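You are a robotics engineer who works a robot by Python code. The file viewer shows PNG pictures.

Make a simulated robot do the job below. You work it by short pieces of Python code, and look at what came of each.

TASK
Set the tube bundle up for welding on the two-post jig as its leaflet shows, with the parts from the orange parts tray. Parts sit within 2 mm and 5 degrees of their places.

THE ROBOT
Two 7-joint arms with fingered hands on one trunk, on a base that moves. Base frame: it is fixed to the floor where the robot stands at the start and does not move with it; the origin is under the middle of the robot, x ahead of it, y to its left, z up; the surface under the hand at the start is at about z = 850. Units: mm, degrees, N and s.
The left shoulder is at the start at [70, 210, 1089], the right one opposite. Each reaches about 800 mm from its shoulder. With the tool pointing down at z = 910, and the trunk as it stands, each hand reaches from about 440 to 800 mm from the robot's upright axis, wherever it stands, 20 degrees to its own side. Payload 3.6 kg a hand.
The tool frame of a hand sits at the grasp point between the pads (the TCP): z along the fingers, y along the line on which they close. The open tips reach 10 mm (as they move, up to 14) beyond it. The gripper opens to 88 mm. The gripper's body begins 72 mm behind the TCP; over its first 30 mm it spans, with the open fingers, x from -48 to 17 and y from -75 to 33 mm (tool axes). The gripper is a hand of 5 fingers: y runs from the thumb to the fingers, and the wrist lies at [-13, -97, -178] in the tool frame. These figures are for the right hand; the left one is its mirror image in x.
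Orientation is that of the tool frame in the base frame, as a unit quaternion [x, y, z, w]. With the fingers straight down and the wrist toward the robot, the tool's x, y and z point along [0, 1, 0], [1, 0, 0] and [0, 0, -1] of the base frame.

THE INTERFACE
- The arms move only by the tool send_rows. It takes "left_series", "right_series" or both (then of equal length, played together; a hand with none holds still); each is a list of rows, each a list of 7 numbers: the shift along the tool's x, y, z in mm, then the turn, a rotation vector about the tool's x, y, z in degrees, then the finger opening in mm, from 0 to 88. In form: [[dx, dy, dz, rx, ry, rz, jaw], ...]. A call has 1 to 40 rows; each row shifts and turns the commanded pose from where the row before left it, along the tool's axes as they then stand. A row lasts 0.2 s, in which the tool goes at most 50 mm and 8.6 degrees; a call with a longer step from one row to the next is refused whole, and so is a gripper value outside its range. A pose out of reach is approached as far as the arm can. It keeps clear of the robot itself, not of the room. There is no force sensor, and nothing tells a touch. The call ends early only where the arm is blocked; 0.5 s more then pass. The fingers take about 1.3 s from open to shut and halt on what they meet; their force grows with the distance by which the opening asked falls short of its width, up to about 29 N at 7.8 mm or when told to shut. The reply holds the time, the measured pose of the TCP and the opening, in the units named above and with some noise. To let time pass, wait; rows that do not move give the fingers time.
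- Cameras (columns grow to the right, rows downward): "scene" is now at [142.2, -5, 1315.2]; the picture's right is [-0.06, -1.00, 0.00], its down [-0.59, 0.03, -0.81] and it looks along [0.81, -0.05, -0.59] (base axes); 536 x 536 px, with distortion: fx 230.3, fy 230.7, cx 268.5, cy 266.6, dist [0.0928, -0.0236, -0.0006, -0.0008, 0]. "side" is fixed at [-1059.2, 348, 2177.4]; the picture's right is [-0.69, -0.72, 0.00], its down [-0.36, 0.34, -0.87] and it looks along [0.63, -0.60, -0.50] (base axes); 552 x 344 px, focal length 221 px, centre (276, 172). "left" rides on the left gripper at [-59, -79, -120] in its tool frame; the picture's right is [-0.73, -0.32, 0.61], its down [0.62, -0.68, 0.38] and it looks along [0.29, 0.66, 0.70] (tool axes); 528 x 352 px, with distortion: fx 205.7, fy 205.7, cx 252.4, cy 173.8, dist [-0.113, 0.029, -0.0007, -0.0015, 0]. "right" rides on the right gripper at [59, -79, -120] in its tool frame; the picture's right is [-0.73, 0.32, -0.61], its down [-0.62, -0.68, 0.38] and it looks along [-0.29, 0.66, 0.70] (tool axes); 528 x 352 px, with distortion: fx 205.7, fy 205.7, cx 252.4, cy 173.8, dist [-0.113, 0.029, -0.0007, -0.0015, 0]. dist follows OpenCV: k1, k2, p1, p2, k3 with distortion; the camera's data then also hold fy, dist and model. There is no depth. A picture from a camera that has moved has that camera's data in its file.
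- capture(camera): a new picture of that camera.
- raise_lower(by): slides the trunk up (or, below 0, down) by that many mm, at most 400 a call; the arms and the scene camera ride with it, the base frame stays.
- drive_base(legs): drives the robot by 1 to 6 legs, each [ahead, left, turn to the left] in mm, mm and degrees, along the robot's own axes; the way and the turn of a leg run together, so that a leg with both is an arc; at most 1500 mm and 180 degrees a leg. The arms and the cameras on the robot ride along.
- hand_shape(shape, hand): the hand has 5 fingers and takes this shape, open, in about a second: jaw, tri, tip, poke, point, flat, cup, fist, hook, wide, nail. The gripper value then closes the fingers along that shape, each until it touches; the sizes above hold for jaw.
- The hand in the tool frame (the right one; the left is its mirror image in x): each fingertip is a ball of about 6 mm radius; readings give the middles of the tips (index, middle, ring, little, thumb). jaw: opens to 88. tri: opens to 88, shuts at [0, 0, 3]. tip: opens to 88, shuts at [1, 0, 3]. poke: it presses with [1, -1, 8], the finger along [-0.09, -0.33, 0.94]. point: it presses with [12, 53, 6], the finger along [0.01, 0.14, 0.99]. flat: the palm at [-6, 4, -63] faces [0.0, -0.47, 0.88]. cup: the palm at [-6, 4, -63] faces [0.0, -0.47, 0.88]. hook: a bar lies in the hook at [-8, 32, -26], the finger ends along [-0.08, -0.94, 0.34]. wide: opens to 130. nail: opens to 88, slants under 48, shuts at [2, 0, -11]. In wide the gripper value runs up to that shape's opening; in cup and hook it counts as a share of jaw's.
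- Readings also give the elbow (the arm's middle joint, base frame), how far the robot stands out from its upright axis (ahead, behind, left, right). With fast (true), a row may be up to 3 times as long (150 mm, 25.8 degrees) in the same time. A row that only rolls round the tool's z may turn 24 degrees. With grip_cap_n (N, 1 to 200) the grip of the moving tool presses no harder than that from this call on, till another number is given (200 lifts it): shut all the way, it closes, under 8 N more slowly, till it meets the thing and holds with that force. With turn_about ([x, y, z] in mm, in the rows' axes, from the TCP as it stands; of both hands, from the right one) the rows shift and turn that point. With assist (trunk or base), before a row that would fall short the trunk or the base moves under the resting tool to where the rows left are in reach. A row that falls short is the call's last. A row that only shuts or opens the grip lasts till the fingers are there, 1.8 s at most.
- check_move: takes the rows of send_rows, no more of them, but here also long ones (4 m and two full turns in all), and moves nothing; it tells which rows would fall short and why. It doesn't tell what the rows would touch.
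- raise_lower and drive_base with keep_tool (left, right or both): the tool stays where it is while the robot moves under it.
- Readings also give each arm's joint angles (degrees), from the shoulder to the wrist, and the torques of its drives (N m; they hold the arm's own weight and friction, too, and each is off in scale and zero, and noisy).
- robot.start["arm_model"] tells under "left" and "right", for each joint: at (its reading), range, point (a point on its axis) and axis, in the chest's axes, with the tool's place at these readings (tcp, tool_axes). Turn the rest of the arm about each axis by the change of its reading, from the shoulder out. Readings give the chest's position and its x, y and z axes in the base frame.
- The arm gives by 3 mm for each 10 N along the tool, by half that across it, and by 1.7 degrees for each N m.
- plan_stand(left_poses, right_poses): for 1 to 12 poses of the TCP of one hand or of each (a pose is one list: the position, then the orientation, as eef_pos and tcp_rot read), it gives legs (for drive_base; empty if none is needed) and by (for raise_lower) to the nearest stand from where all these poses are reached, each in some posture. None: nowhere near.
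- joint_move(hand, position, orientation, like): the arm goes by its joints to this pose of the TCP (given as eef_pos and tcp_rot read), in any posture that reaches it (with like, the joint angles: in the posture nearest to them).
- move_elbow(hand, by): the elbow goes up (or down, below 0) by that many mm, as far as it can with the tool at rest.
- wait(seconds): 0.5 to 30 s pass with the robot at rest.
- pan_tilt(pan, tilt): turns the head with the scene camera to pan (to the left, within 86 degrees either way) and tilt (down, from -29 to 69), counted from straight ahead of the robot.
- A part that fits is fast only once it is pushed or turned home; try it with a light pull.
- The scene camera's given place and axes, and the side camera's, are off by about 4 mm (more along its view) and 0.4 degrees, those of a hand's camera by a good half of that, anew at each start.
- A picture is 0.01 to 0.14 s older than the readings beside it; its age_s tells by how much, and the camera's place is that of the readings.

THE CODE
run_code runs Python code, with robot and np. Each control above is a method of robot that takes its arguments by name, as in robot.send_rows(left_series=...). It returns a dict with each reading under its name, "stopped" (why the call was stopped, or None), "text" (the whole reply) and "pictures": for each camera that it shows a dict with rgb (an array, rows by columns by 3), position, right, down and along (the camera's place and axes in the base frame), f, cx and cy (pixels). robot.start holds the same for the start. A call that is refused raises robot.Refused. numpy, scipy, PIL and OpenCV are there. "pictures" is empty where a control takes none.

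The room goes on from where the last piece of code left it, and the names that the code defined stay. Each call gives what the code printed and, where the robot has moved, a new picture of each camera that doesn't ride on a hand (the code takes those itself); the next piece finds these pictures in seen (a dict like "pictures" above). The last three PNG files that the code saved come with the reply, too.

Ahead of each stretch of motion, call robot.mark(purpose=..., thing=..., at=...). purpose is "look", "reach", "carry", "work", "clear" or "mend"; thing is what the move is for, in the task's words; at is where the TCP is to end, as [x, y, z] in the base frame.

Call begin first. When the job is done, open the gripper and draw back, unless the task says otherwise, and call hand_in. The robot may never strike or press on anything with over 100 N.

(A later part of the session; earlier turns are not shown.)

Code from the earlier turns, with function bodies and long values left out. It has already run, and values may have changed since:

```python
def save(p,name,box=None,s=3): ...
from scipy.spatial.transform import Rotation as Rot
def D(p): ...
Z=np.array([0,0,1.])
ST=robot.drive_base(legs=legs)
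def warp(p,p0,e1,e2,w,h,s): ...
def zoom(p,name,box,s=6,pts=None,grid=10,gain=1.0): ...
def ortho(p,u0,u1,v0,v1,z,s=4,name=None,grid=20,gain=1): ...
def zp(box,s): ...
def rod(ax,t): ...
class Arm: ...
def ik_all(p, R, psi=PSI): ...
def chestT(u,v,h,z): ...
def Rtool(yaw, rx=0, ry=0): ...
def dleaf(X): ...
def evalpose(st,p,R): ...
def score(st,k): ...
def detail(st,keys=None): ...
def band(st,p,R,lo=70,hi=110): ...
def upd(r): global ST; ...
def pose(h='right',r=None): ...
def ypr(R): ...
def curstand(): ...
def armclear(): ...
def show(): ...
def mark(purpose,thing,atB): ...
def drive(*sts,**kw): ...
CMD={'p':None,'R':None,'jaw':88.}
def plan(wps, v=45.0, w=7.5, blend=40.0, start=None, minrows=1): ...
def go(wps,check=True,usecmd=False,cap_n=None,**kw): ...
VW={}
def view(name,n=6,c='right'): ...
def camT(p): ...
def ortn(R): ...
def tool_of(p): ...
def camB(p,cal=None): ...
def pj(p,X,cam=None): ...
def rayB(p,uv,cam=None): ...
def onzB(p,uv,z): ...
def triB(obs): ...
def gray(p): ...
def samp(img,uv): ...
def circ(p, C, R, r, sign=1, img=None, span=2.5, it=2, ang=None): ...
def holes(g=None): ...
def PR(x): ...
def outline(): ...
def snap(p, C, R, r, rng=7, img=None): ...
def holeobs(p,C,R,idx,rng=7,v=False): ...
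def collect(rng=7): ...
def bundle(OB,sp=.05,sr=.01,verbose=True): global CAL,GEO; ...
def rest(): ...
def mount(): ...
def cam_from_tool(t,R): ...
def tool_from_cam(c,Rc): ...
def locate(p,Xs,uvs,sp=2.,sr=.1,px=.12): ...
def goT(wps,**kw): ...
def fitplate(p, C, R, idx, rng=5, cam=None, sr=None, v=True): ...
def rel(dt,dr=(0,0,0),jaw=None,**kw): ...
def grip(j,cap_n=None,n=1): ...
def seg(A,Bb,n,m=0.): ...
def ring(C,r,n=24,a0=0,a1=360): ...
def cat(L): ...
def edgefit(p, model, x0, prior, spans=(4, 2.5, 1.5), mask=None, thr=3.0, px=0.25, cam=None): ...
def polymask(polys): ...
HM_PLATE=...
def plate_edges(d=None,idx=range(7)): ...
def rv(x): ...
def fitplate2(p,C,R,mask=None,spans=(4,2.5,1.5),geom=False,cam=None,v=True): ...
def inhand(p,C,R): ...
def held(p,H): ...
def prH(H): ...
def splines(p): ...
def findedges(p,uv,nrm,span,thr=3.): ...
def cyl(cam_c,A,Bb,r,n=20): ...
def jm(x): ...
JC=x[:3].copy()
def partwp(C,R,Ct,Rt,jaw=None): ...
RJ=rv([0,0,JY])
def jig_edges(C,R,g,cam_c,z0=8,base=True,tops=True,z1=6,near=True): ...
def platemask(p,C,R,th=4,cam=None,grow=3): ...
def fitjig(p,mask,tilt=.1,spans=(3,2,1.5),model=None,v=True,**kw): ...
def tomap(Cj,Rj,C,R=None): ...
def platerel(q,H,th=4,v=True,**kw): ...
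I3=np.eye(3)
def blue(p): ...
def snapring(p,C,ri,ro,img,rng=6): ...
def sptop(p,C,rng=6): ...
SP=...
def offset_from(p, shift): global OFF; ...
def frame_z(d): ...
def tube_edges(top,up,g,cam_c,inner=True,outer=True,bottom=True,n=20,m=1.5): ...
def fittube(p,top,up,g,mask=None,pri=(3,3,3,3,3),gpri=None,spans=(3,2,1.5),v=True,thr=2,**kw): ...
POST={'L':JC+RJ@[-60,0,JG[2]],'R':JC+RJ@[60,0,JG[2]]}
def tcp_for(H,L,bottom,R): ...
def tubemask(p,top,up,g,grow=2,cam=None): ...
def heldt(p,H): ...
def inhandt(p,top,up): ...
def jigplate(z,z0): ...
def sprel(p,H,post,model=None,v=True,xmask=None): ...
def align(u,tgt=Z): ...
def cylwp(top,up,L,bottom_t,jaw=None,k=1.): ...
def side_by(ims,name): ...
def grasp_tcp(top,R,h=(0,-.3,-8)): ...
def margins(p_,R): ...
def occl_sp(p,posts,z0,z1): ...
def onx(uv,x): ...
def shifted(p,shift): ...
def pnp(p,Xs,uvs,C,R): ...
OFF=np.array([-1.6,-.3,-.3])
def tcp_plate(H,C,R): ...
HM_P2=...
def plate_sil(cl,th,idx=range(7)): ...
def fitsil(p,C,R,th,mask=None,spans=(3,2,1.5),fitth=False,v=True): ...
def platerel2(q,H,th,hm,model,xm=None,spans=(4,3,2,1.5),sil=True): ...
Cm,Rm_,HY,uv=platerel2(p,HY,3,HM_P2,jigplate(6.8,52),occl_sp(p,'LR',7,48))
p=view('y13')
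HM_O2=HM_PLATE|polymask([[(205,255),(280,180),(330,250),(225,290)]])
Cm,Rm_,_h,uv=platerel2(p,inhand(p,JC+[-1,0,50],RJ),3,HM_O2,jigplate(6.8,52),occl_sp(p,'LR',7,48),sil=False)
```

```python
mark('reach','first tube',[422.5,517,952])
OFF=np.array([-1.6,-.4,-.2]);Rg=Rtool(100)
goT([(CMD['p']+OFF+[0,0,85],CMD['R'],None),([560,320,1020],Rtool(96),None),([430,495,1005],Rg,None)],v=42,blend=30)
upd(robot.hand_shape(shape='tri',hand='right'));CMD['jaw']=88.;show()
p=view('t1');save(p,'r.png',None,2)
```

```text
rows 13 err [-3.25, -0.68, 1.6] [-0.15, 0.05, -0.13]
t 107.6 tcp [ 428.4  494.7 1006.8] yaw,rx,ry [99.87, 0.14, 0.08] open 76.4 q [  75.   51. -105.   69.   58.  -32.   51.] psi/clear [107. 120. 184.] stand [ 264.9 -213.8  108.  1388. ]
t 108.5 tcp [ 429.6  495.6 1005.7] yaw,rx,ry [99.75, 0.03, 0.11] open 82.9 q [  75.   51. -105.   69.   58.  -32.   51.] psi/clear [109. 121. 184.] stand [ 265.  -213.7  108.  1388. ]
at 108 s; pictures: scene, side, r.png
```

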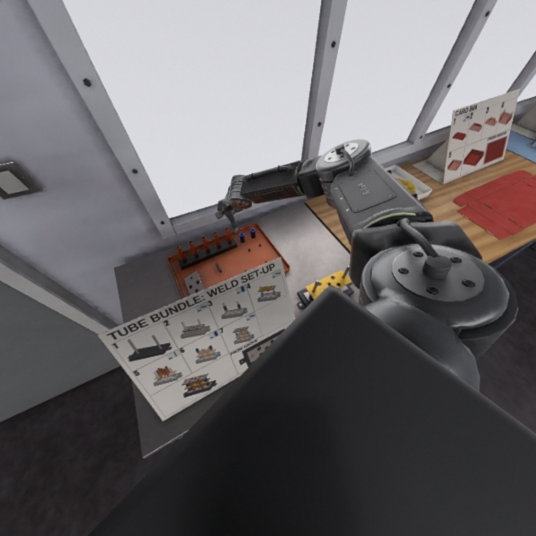

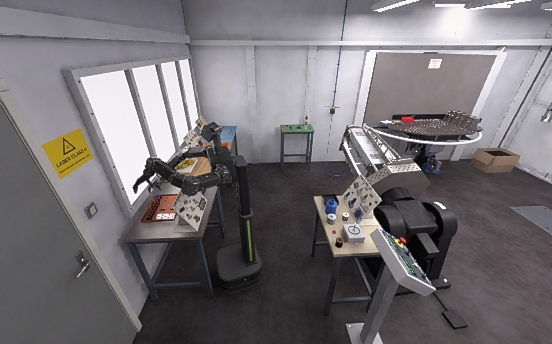

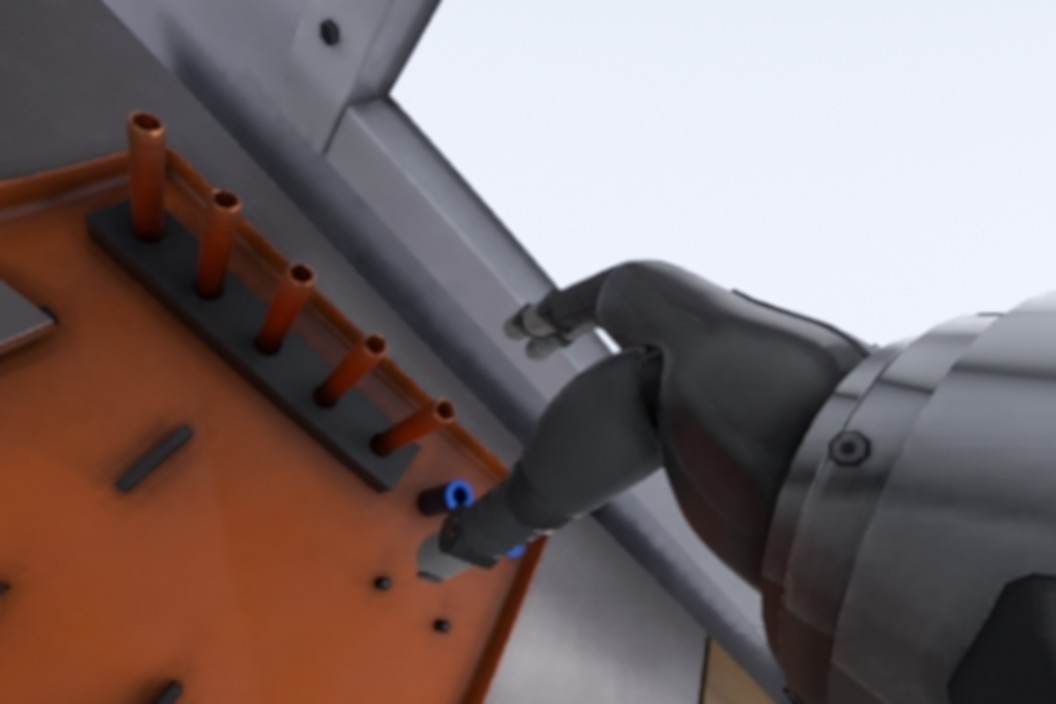

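```python
def tube2_edges(top,up,g,cam_c,z0=6,z1=None,inner=True,bottom=False,n=30):
    # g: outer r, bore r, length, end r, taper length
    ro,ri,L,re,ch=g;R=frame_z(up);cl=R.T@(cam_c-top);Ls=[cyl(cl,[0,0,-z0],[0,0,-(L-ch-1 if z1 is None else z1)],ro,n)]
    az=np.degrees(np.arctan2(cl[1],cl[0]))
    if inner: Ls.append(ring([0,0,0],ri,20))
    if bottom: Ls.append(ring([0,0,-L+ch],ro,16,az-75,az+75))
    X,T=cat(Ls);return X@R.T+top,T@R.T
def fittube2(p,top,up,g,mask=None,pri=(3,3,1,2,2),gpri=None,spans=(3,2,1.5),v=True,thr=2,**kw):
    cc=camB(p)[0];top=np.array(top,float);R=frame_z(up)
    def un(x): return top+R@x[:3],R@rv([x[3],x[4],0])[:,2],(x[5:] if gpri is not None else g)
    x,i=edgefit(p,lambda x:tube2_edges(*un(x),cc,**kw),np.r_[np.zeros(5),g] if gpri is not None else np.zeros(5),list(pri)+(list(gpri) if gpri is not None else []),spans,mask,thr=thr)
    t_,u_,g_=un(x);i['g']=g_
    if v: print('top',t_.round(2).tolist(),'tilt',np.degrees(u_[:2]).round(2).tolist(),'g',np.round(g_,2).tolist(),'n',i['n'],'med',i['med'],'sd',i['sd'][:5])
    return t_,u_,i
TG=np.array([7.,4.5,100,5.5,3])
tops_px={1:(73,61),2:(113,99.5),3:(150.5,136.5),4:(187.5,171.5),5:(222.5,204.5)}
uvs=[];TB={}
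for k,uv in tops_px.items():
    t0_=onzB(p,[uv],956)[0];t1_,u_,i=fittube2(p,t0_,Z,TG,None,(2,2,.1,1,1),(1,1,.01,.01,.01),z1=72);TB[k]=t1_;uvs.append(i['uv'])
o=sptop(p,SP['fl']);print('spacer shift',o[0]-SP['fl'])
zoom(p,'a.png',(130,115,250,255),8,np.vstack(uvs),gain=1.6)
zoom(VW['y2'],'b.png',(185,25,290,105),10,gain=1.3)
```

```text
top [240.01, 505.58, 956.0] tilt [-0.48, 0.54] g [6.89, 4.63, 100.0, 5.5, 3.0] n 79 med 0.113 sd [0.12, 0.09, 0.1, 0.62, 0.91]
top [285.73, 508.17, 956.0] tilt [0.05, 0.17] g [6.98, 4.47, 100.0, 5.5, 3.0] n 67 med 0.12 sd [0.11, 0.12, 0.1, 0.7, 0.67]
top [331.41, 510.95, 956.0] tilt [0.02, -0.11] g [6.93, 4.51, 100.0, 5.5, 3.0] n 79 med 0.141 sd [0.1, 0.13, 0.1, 0.85, 0.44]
top [377.38, 513.79, 956.0] tilt [0.07, -1.22] g [6.91, 4.54, 100.0, 5.5, 3.0] n 80 med 0.081 sd [0.08, 0.13, 0.1, 2.1, 0.17]
top [423.36, 516.4, 956.0] tilt [-0.1, 0.19] g [6.93, 4.46, 100.0, 5.5, 3.0] n 80 med 0.114 sd [0.1, 0.13, 0.1, 0.92, 0.34]
spacer shift [ 0.4 -0.1  0. ]
at 108 s; pictures: a.png, b.png
```

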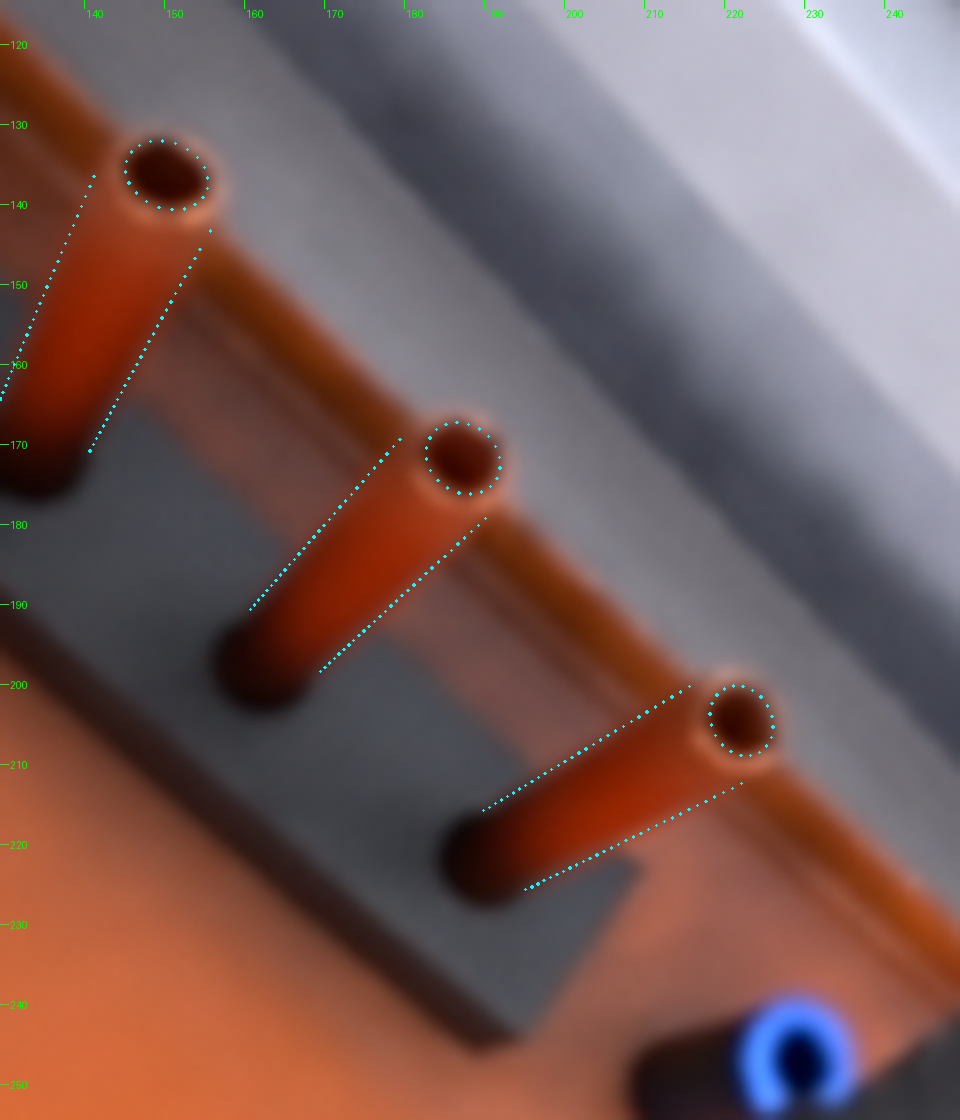

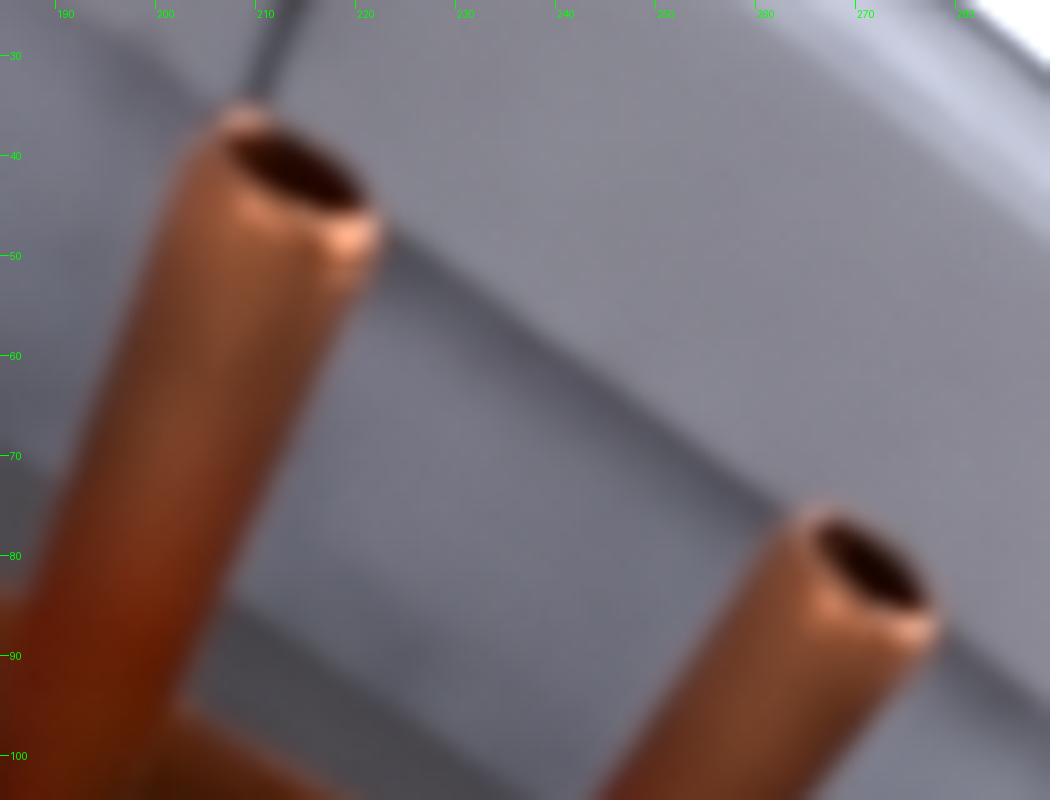

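```python
offset_from(p,np.zeros(3))
OFF=(OFF+np.array([-1.9,-.8,0]))/2
HG=np.array([0,0,-5.])
g=grasp_tcp(TB[5],Rg,HG)
goT([(g+[0,-2,26],Rg,36),(g,Rg,32)],v=22,blend=12)
HM_T=polymask([[(225,229),(228,222),(235,218),(246,220),(252,222),(263,219),(268,205),(300,170),(527,120),(527,351),(225,270),(219,250)]])
HM_TO=polymask([[(222,238),(235,228),(260,226),(268,205),(300,170),(527,120),(527,351),(225,270),(219,250)]])
def tube_in_rack(p,k):
    t_,Rt=tool_from_cam(*camB(p))
    c=snap(p,np.array([*(t_+Rt@HG)[:2],t_[2]+5]),I3,4.5,5)
    top,up,i=fittube2(p,c,Z,TG,HM_TO,(2,2,1.5,.5,.5),z1=72);H=inhandt(p,top,up);print('in tool',H[0].round(2).tolist(),np.degrees(H[1][:2]).round(2).tolist());return H,i
p=view('t2',4);HT,i=tube_in_rack(p,5);zoom(p,'a.png',(150,140,310,280),7,i['uv'],gain=1.8)
```

```text
OFF [-2.37, -1.09, 0.6]
rows 5 err [-2.57, 0.87, -0.6] [0.05, 0.15, -0.13]
t 110.2 tcp [422.9 518.2 950.1] yaw,rx,ry [99.87, -0.08, 0.14] open 31.9 q [  67.   40. -104.   48.   69.  -24.   38.] psi/clear [110.  87. 126.] stand [ 264.7 -213.6  108.  1388. ]
top [423.96, 516.83, 955.28] tilt [-0.44, -0.67] g [7.0, 4.5, 100.0, 5.5, 3.0] n 79 med 0.136 sd [0.28, 0.58, 0.73, 0.73, 0.37]
in tool [-1.45, 0.16, -5.2] [0.52, -0.55]
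at 110 s; pictures: scene, side, a.png
```

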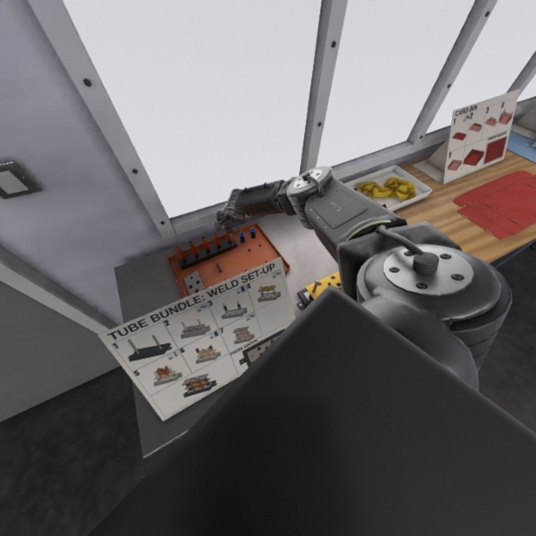

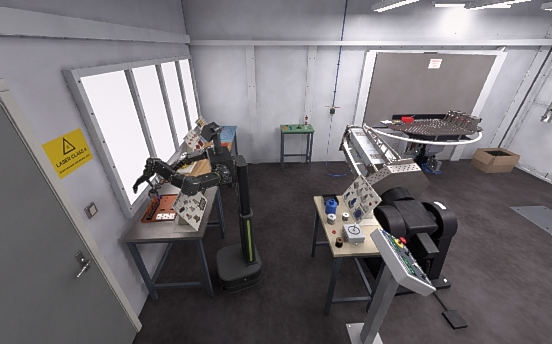

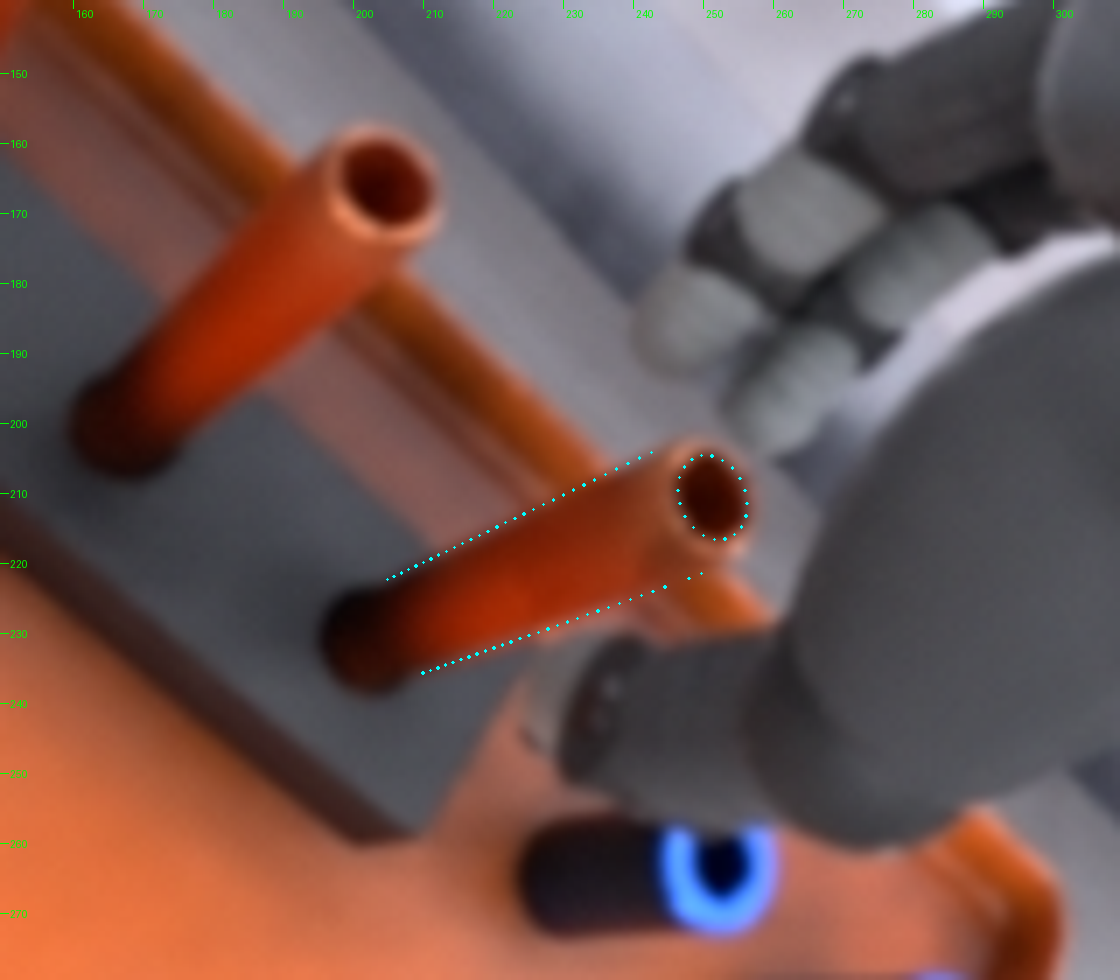

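```python
rel([-1.3,0,0],jaw=24,v=5)
grip(0,8)
p=view('t3',4);top,up,i=fittube2(p,*heldt(p,(np.array([0,.2,-5.2]),-Z)),TG,HM_T,(2,2,.7,1.5,1.5),z1=72);HT=inhandt(p,top,up);print(HT[0],np.degrees(HT[1]))
im1=zoom(p,None,(170,170,290,260),7,i['uv'],gain=1.8)
mark('carry','first tube',JC+[-28,-15,100])
go([(CMD['p']+[0,0,32],CMD['R'],None)],usecmd=True,v=14)
p=view('t4',6);im2=zoom(p,None,(170,170,290,260),7,gain=1.8);side_by([im1,im2],'a.png');print(ST['right_fingertips'])
```

```text
rows 1 err [-1.93, -0.21, 0.3] [0.0, 0.0, -0.25]
t 111.6 tcp [424.8 517.4 951. ] yaw,rx,ry [99.75, 0.0, 0.0] open 23.4 q [  67.   40. -103.   48.   69.  -24.   38.] psi/clear [110.  87. 125.] stand [ 264.6 -213.5  108.  1388. ]
t 113.2 tcp [425.  517.2 951.2] yaw,rx,ry [99.87, 0.0, 0.0] open 5.1 q [  67.   40. -103.   48.   69.  -24.   38.] psi/clear [110.  87. 125.] stand [ 264.7 -213.7  108.  1388. ]
[[8.0, 9.9, 3.0], [-6.5, 5.5, 2.7], [-21.2, -5.8, -50.4], [-30.4, -6.8, -54.9], [0.2, -10.3, 3.1]]
top [422.9, 516.09, 957.98] tilt [-2.19, -2.63] g [7.0, 4.5, 100.0, 5.5, 3.0] n 65 med 0.105 sd [0.37, 0.82, 1.1, 0.94, 0.41]
[ 3.  -1.2 -8.5] [  2.5  -2.2 -57.2]
rows 4 err [-1.38, 1.6, -0.6] [0.0, 0.0, -0.13]
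t 114.6 tcp [425.4 519.2 982.1] yaw,rx,ry [99.87, 0.0, 0.0] open 5.8 q [  71.   44. -103.   56.   66.  -28.   41.] psi/clear [108. 109. 153.] stand [ 264.7 -213.3  108.  1388. ]
[[6.9, 8.7, 3.4], [-7.6, 5.6, 3.1], [-21.7, -4.7, -54.7], [-31.3, -5.2, -59.6], [0.4, -10.9, 2.5]]
at 115 s; pictures: scene, side, a.png
```

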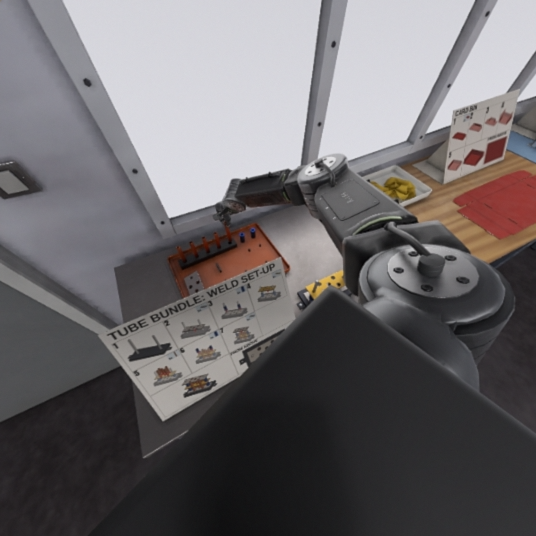

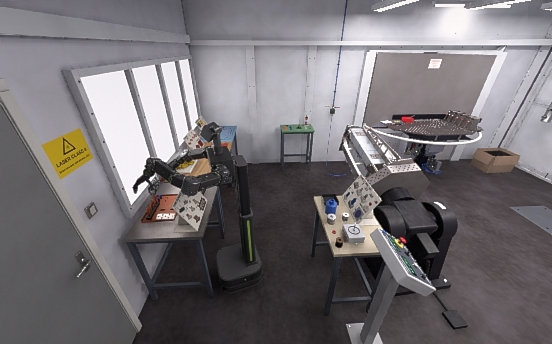

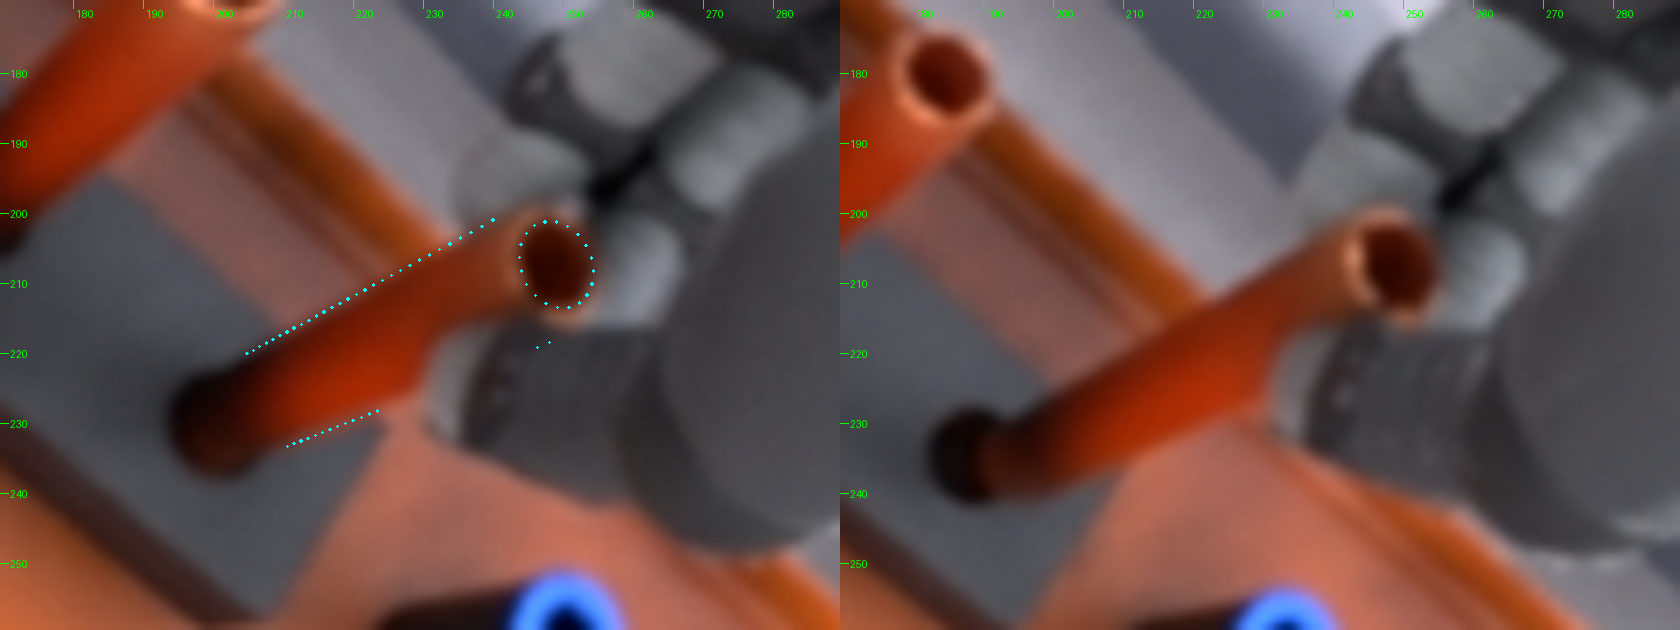

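```python
TG=np.array([7.,4.5,101.5,5.5,3]);ZB=52.6
HOLE={k:JC+RJ@[x_,y_,0] for k,(x_,y_) in dict(FL=(-28,-15),FR=(28,-15),BL=(-28,15),BR=(28,15),C=(0,0)).items()}
def tubehand(p,H,z=None,v=True,bottom=True,z1=None,mask=None,spans=(3,2,1.5)):
    top,up=heldt(p,H)
    if z is not None:
        c=camB(p)[0];t_,Rt=tool_from_cam(*camB(p));d=top-c;top=c+d*((z-(Rt.T@(c-t_))[2])/(Rt.T@d)[2])
    top,up,i=fittube2(p,top,up,TG,HM_T if mask is None else mask,(2,2,.15,3,3),bottom=bottom,z1=z1,v=False,spans=spans);H2=inhandt(p,top,up)
    if v: print('  tube in tool',H2[0].round(2).tolist(),np.degrees(H2[1][:2]).round(2).tolist(),'n',i['n'],'med',i['med'])
    return top,up,H2,i
top,up,HT,i=tubehand(p,(np.array([1,.8,-5.4]),-Z),-5.4)
OFF=np.array([-1.5,-.3,0.]);Rj=Rtool(95);h=tcp_for(HT,TG[2],HOLE['FL']+[0,0,ZB+6],Rj)
goT([(CMD['p']+OFF+[5,-15,40],Rg,None),([590,340,1040],Rtool(97),None),(h+[0,45,12],Rj,None),(h+[0,0,9],Rj,None),(h,Rj,None)],v=40,blend=40)
p=view('t5');top,up,HT,i=tubehand(p,HT,-5.4);zoom(p,'a.png',(110,130,330,330),5.5,i['uv'],gain=1.2)
```

```text
tube in tool [1.11, 0.95, -5.38] [2.01, 1.34] n 82 med 0.226
rows 14 err [-2.98, -1.66, -0.56] [-0.07, 0.47, -0.28]
t 118.0 tcp [ 613.6  144.4 1020.1] yaw,rx,ry [94.72, 0.03, 0.47] open 6.6 q [  78.  120. -130.  131.    6.  -26.   76.] psi/clear [125. 183. 345.] stand [ 267.3 -213.9  108.  1389.9]
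  tube in tool [0.91, 1.62, -5.34] [-0.84, 2.43] n 82 med 0.155
at 118 s; pictures: scene, side, a.png
```

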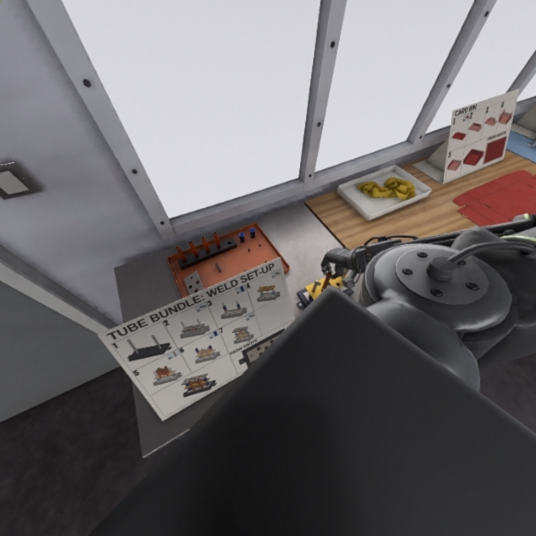

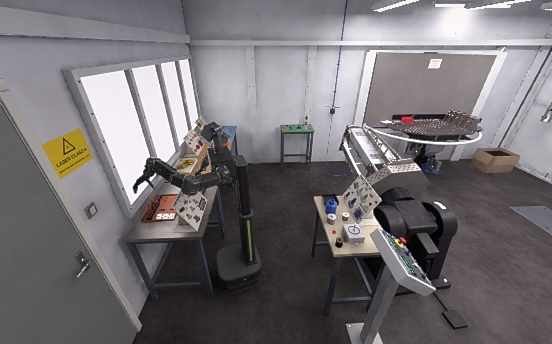

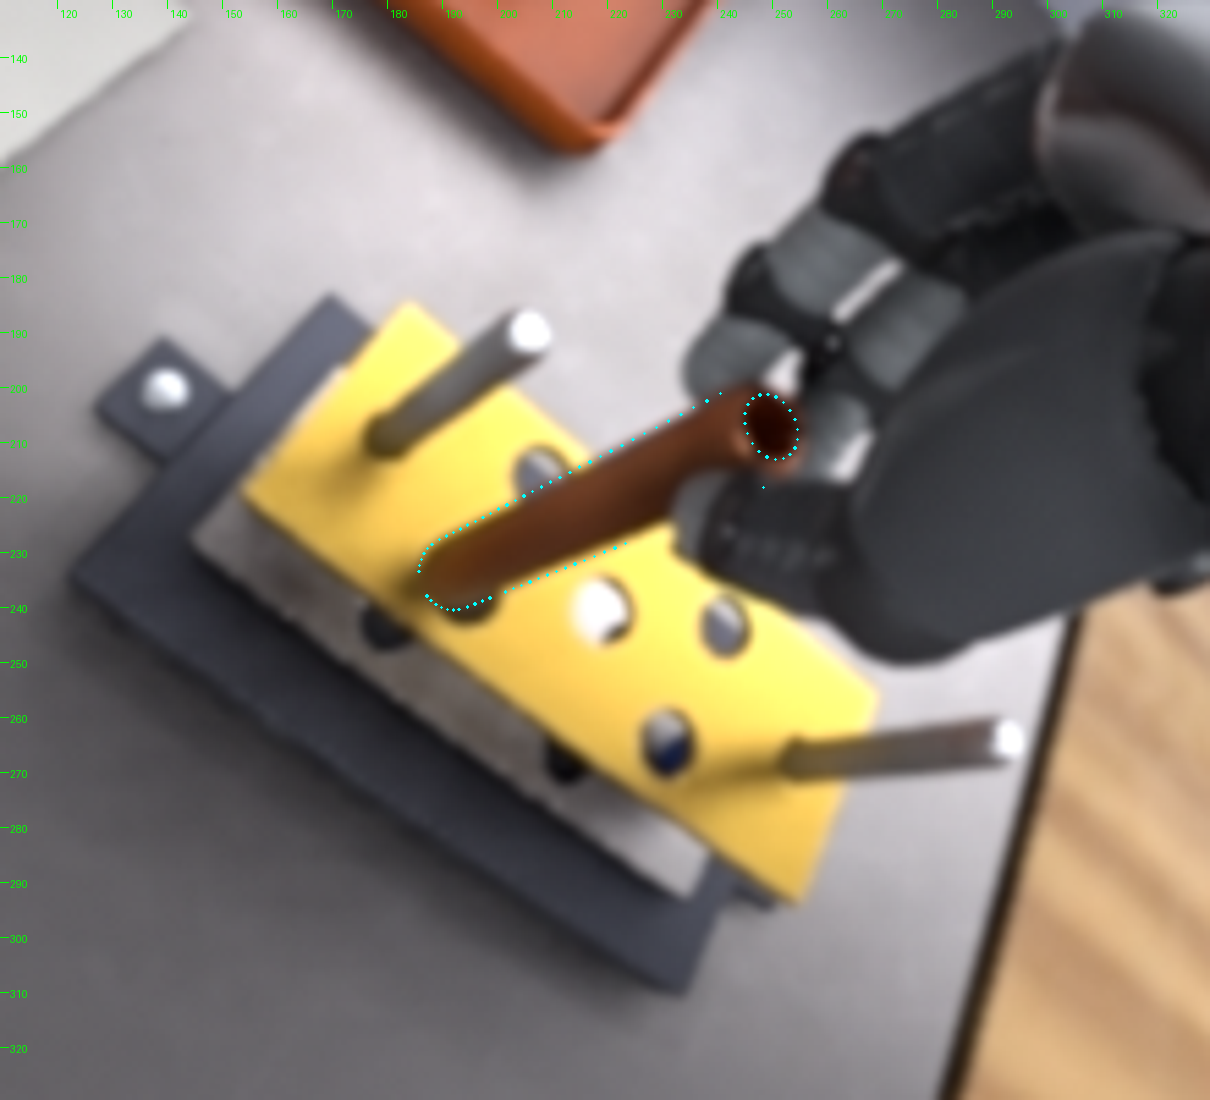

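```python
def jigbaffle(C,R,g,cc,**kw):
    cl=R.T@(cc-C);a_,b_,h,rp,rt=g
    L=[cyl(cl,[s_,0,ZB+ZPOST0],[s_,0,h-5],rp,20) for s_ in (-60,60)]+[seg([a_,-b_,0],[a_,-15,0],8,3),seg([-a_,15,0],[-a_,b_,0],8,3),seg([-a_,-b_,0],[-a_,-15,0],8,3)]
    X,T=plate_sil(cl-[0,0,ZB],3,range(1,6));L.append((X+[0,0,ZB],T));X,T=cat(L);return X@R.T+C,T@R.T
ZPOST0=6
PLACED=[]
HM_HT=polymask([[(228,226),(230,200),(230,190),(245,170),(262,150),(300,120),(527,120),(527,351),(370,351),(370,228),(316,241),(290,250),(280,255),(262,252),(256,246),(235,238)]])
def placedmask(p):
    m=np.zeros((352,528),bool)
    for k in PLACED: m|=tubemask(p,HOLE[k]+[0,0,102],Z,[7.5,0,50],3)
    return m
def tuberel(p,H,hole,z=None,inserted=0):
    top,up,H2,i=tubehand(p,H,H[0][2] if z is None else z,bottom=inserted<=0,z1=None if inserted<=0 else TG[2]-inserted-5)
    mk=HM_HT|tubemask(p,top,up,[7,0,TG[2]-max(inserted,0)],3)|placedmask(p)
    Cj,Rj,ij=fitjig(p,mk,.1,model=jigbaffle,spans=(4,3,2,1.5));Q=RJ@Rj.T;tm=JC+Q@(top-Cj);um=Q@up
    hb=HOLE[hole]+[0,0,ZB];at=tm+um*(hb[2]-tm[2])/um[2]
    print('  foot rel hole',(tm-um*TG[2]-hb).round(2).tolist(),'top',(tm-hb).round(2).tolist(),'at baffle',(at-hb)[:2].round(2).tolist(),'tilt',np.degrees(um[:2]).round(2).tolist())
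    return tm,um,H2,np.vstack([i['uv'],ij['uv']])
for L in (98,104,101.5):
    TG[2]=L;tm,um,HT,uv=tuberel(p,HT,'FL',-5.4)
zoom(p,'a.png',(165,195,265,275),11,uv,gain=1.3)
```

```text
tube in tool [0.92, 1.56, -5.35] [-1.37, 3.29] n 84 med 0.174
jig shift [0.06, 0.39, -0.29, 0.38, 0.17, -0.35] n 284 med 0.244 sd [0.08, 0.13, 0.2, 0.2, 0.08, 0.06]
  foot rel hole [-7.7, -4.98, 10.46] top [-5.55, 1.21, 108.24] at baffle [-7.93, -5.64] tilt [1.25, 3.62]
  tube in tool [0.91, 1.65, -5.34] [-0.52, 1.97] n 82 med 0.157
jig shift [0.06, 0.39, -0.29, 0.38, 0.17, -0.35] n 284 med 0.244 sd [0.08, 0.13, 0.2, 0.2, 0.08, 0.06]
  foot rel hole [-6.5, -2.73, 4.32] top [-5.55, 1.31, 108.23] at baffle [-6.54, -2.9] tilt [0.53, 2.23]
  tube in tool [0.91, 1.62, -5.34] [-0.84, 2.43] n 82 med 0.157
jig shift [0.06, 0.39, -0.29, 0.38, 0.17, -0.35] n 284 med 0.244 sd [0.08, 0.13, 0.2, 0.2, 0.08, 0.06]
  foot rel hole [-6.97, -3.53, 6.86] top [-5.54, 1.28, 108.23] at baffle [-7.07, -3.86] tilt [0.81, 2.71]
at 118 s; pictures: a.png
```

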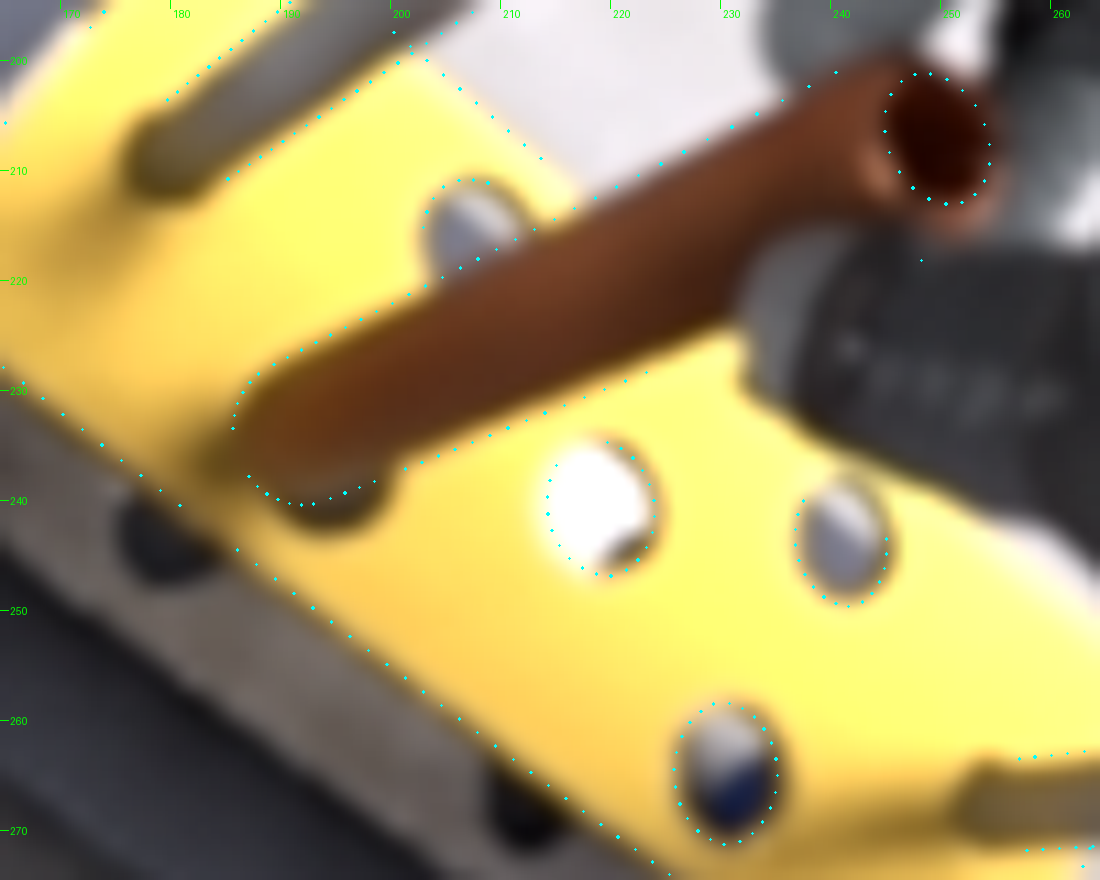

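```python
TG[2]=100;tm,um,HT,uv=tuberel(p,HT,'FL',-5.4)
go([cylwp(tm,um,TG[2],HOLE['FL']+[0,0,ZB+3.5])],usecmd=True,v=5,w=2)
p=view('t6');tm,um,HT,uv=tuberel(p,HT,'FL',-5.4);zoom(p,'a.png',(165,195,265,275),11,uv,gain=1.3)
```

```text
tube in tool [0.91, 1.6, -5.34] [-1.06, 2.78] n 83 med 0.173
jig shift [0.06, 0.39, -0.29, 0.38, 0.17, -0.35] n 284 med 0.244 sd [0.08, 0.13, 0.2, 0.2, 0.08, 0.06]
  foot rel hole [-7.29, -4.14, 8.39] top [-5.54, 1.25, 108.23] at baffle [-7.43, -4.59] tilt [1.0, 3.08]
rows 4 err [-1.76, 0.19, -0.22] [-0.0, 0.19, -0.17]
t 119.9 tcp [ 620.5  145.3 1015.8] yaw,rx,ry [94.85, -3.0, -1.07] open 5.7 q [  84.  124. -135.  131.    1.  -25.   74.] psi/clear [122. 187. 343.] stand [ 266.7 -214.9  108.  1385.8]
  tube in tool [0.97, 1.31, -5.38] [-0.28, 2.05] n 85 med 0.247
jig shift [-1.2, 1.1, -1.36, 0.03, 0.14, -0.42] n 306 med 0.293 sd [0.06, 0.09, 0.17, 0.09, 0.07, 0.06]
  foot rel hole [3.47, 0.79, 3.11] top [1.98, -1.2, 103.08] at baffle [3.52, 0.85] tilt [-0.86, -1.14]
at 120 s; pictures: scene, side, a.png
```

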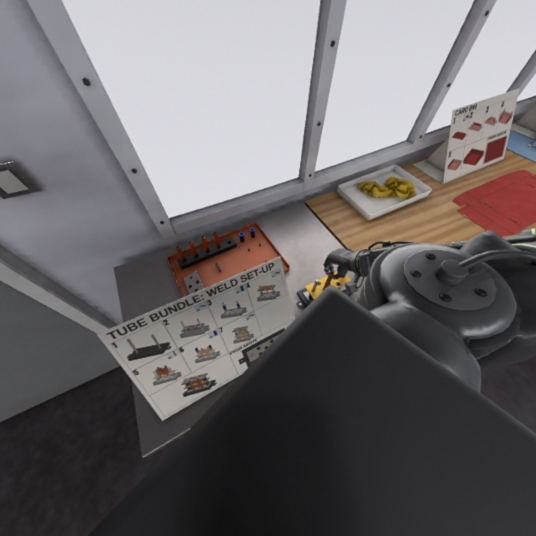

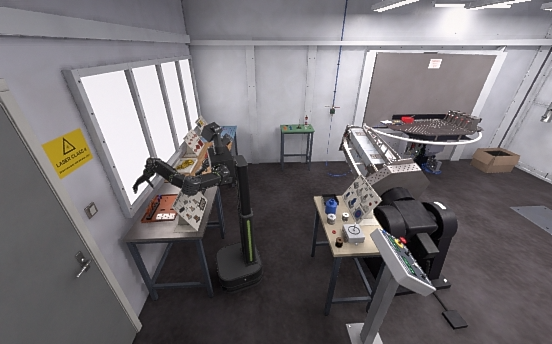

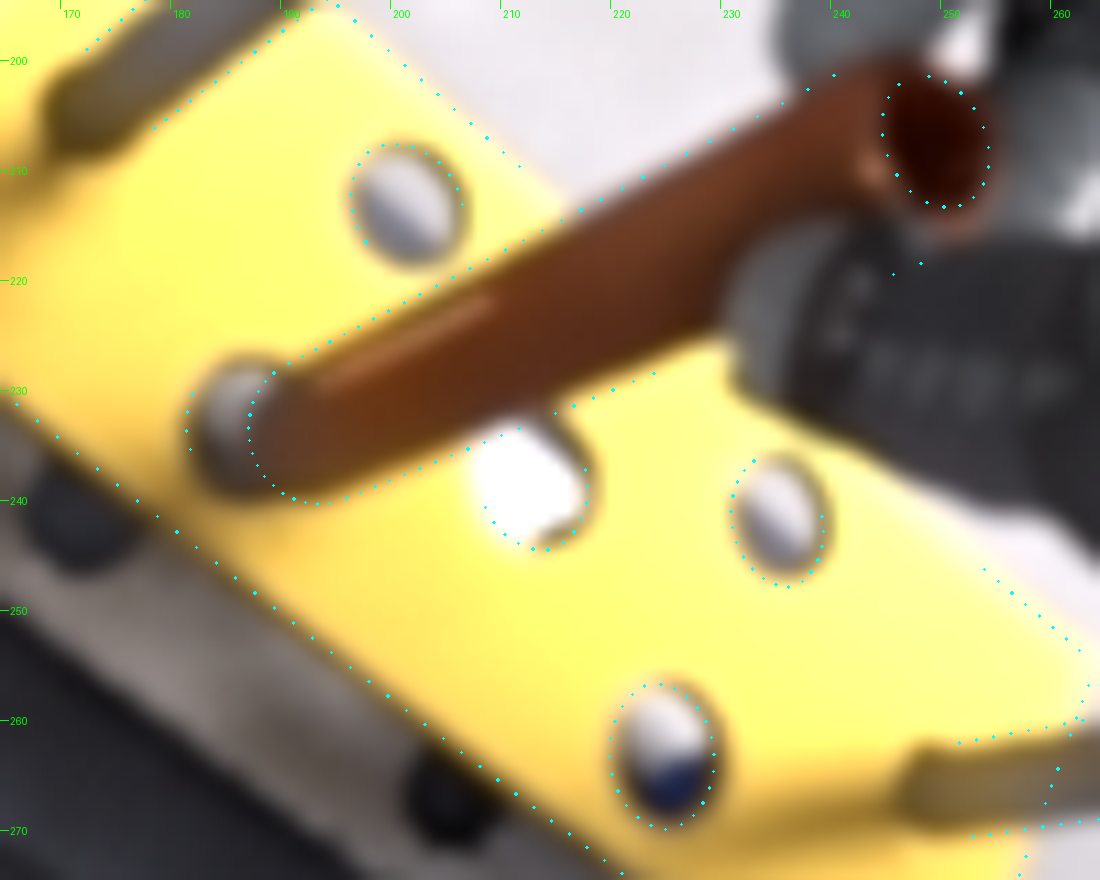

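```python
go([cylwp(tm,um,TG[2],HOLE['FL']+[0,0,ZB+2.5],k=.7)],usecmd=True,v=3,w=1.5)
p=view('t7');tm,um,HT,uv=tuberel(p,HT,'FL',-5.4);zoom(p,'a.png',(165,195,265,275),11,uv,gain=1.3)
```

```text
rows 3 err [-1.95, -1.2, -0.69] [-0.15, 0.06, -0.17]
t 120.8 tcp [ 617.8  144.4 1014.7] yaw,rx,ry [94.83, -2.1, -0.52] open 5.7 q [  83.  123. -134.  131.    3.  -26.   75.] psi/clear [123. 185. 343.] stand [ 266.6 -214.8  108.  1385.8]
  tube in tool [1.22, 1.16, -5.37] [-1.22, 4.06] n 86 med 0.324
jig shift [-1.29, -0.13, -0.6, 0.02, 0.16, -0.47] n 292 med 0.294 sd [0.07, 0.09, 0.18, 0.09, 0.06, 0.06]
  foot rel hole [-1.65, -3.22, 2.37] top [-1.17, -0.0, 102.31] at baffle [-1.66, -3.3] tilt [0.27, 1.84]
at 121 s; pictures: scene, side, a.png
```

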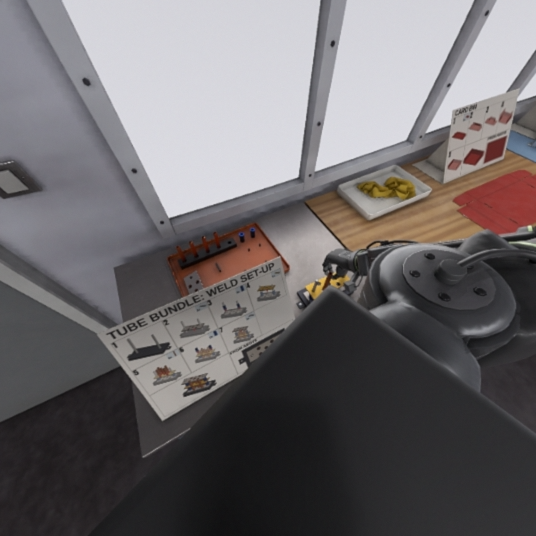

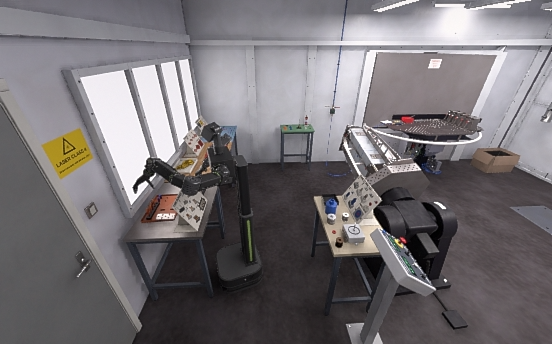

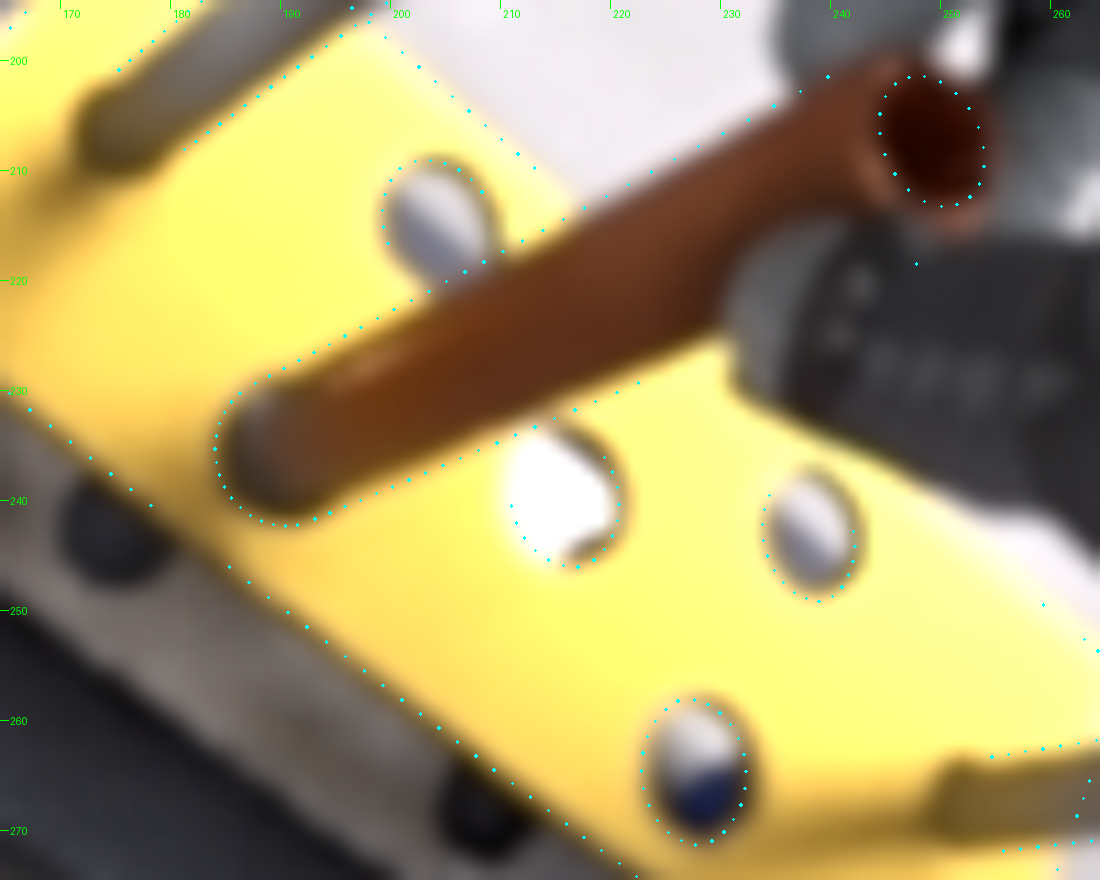

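```python
def tuberel(p,H,hole,inserted=0,refit=True):
    if refit:
        top,up,i=fittube2(p,*heldt(p,H),TG,HM_T,(.4,.4,.1,.25,.25) if inserted<=0 else (.6,.6,.3,1,1),z1=TG[2]-max(inserted,0)-10,v=False,spans=(2,1.5));H2=inhandt(p,top,up)
        print('  tube in tool',H2[0].round(2).tolist(),np.degrees(H2[1][:2]).round(2).tolist(),'n',i['n'],'med',i['med'])
    else: top,up=heldt(p,H);H2=H;i={'uv':np.zeros((0,2))}
    mk=HM_HT|tubemask(p,top,up,[7,0,TG[2]-max(inserted,0)],3)|placedmask(p)
    Cj,Rj,ij=fitjig(p,mk,.1,model=jigbaffle,spans=(4,3,2,1.5));Q=RJ@Rj.T;tm=JC+Q@(top-Cj);um=Q@up
    hb=HOLE[hole]+[0,0,ZB];at=tm+um*(hb[2]-tm[2])/um[2]
    print('  foot rel hole',(tm-um*TG[2]-hb).round(2).tolist(),'top',(tm-hb).round(2).tolist(),'at baffle',(at-hb)[:2].round(2).tolist(),'tilt',np.degrees(um[:2]).round(2).tolist())
    return tm,um,H2,np.vstack([i['uv'],ij['uv']])
u_=np.array([*np.radians([-.28,2.05]),-1]);HT=(np.array([.97,1.31,-5.38]),u_/np.linalg.norm(u_))
tuberel(p,HT,'FL',refit=False)
tm,um,HT2,uv=tuberel(p,HT,'FL')
```

```text
jig shift [-1.3, -0.13, -0.62, 0.01, 0.15, -0.47] n 296 med 0.294 sd [0.07, 0.09, 0.18, 0.09, 0.06, 0.06]
  foot rel hole [-0.11, 0.62, 2.36] top [-0.92, 0.17, 102.35] at baffle [-0.09, 0.63] tilt [-0.47, -0.26]
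  tube in tool [1.21, 1.4, -5.37] [2.5, -1.29] n 67 med 0.081
jig shift [-1.35, -0.23, -0.8, -0.0, 0.09, -0.43] n 310 med 0.271 sd [0.07, 0.1, 0.18, 0.09, 0.07, 0.07]
  foot rel hole [3.93, 7.05, 2.9] top [-1.07, 0.34, 102.55] at baffle [4.08, 7.24] tilt [-2.86, -3.84]
at 121 s; pictures: none, as the robot has not moved
```

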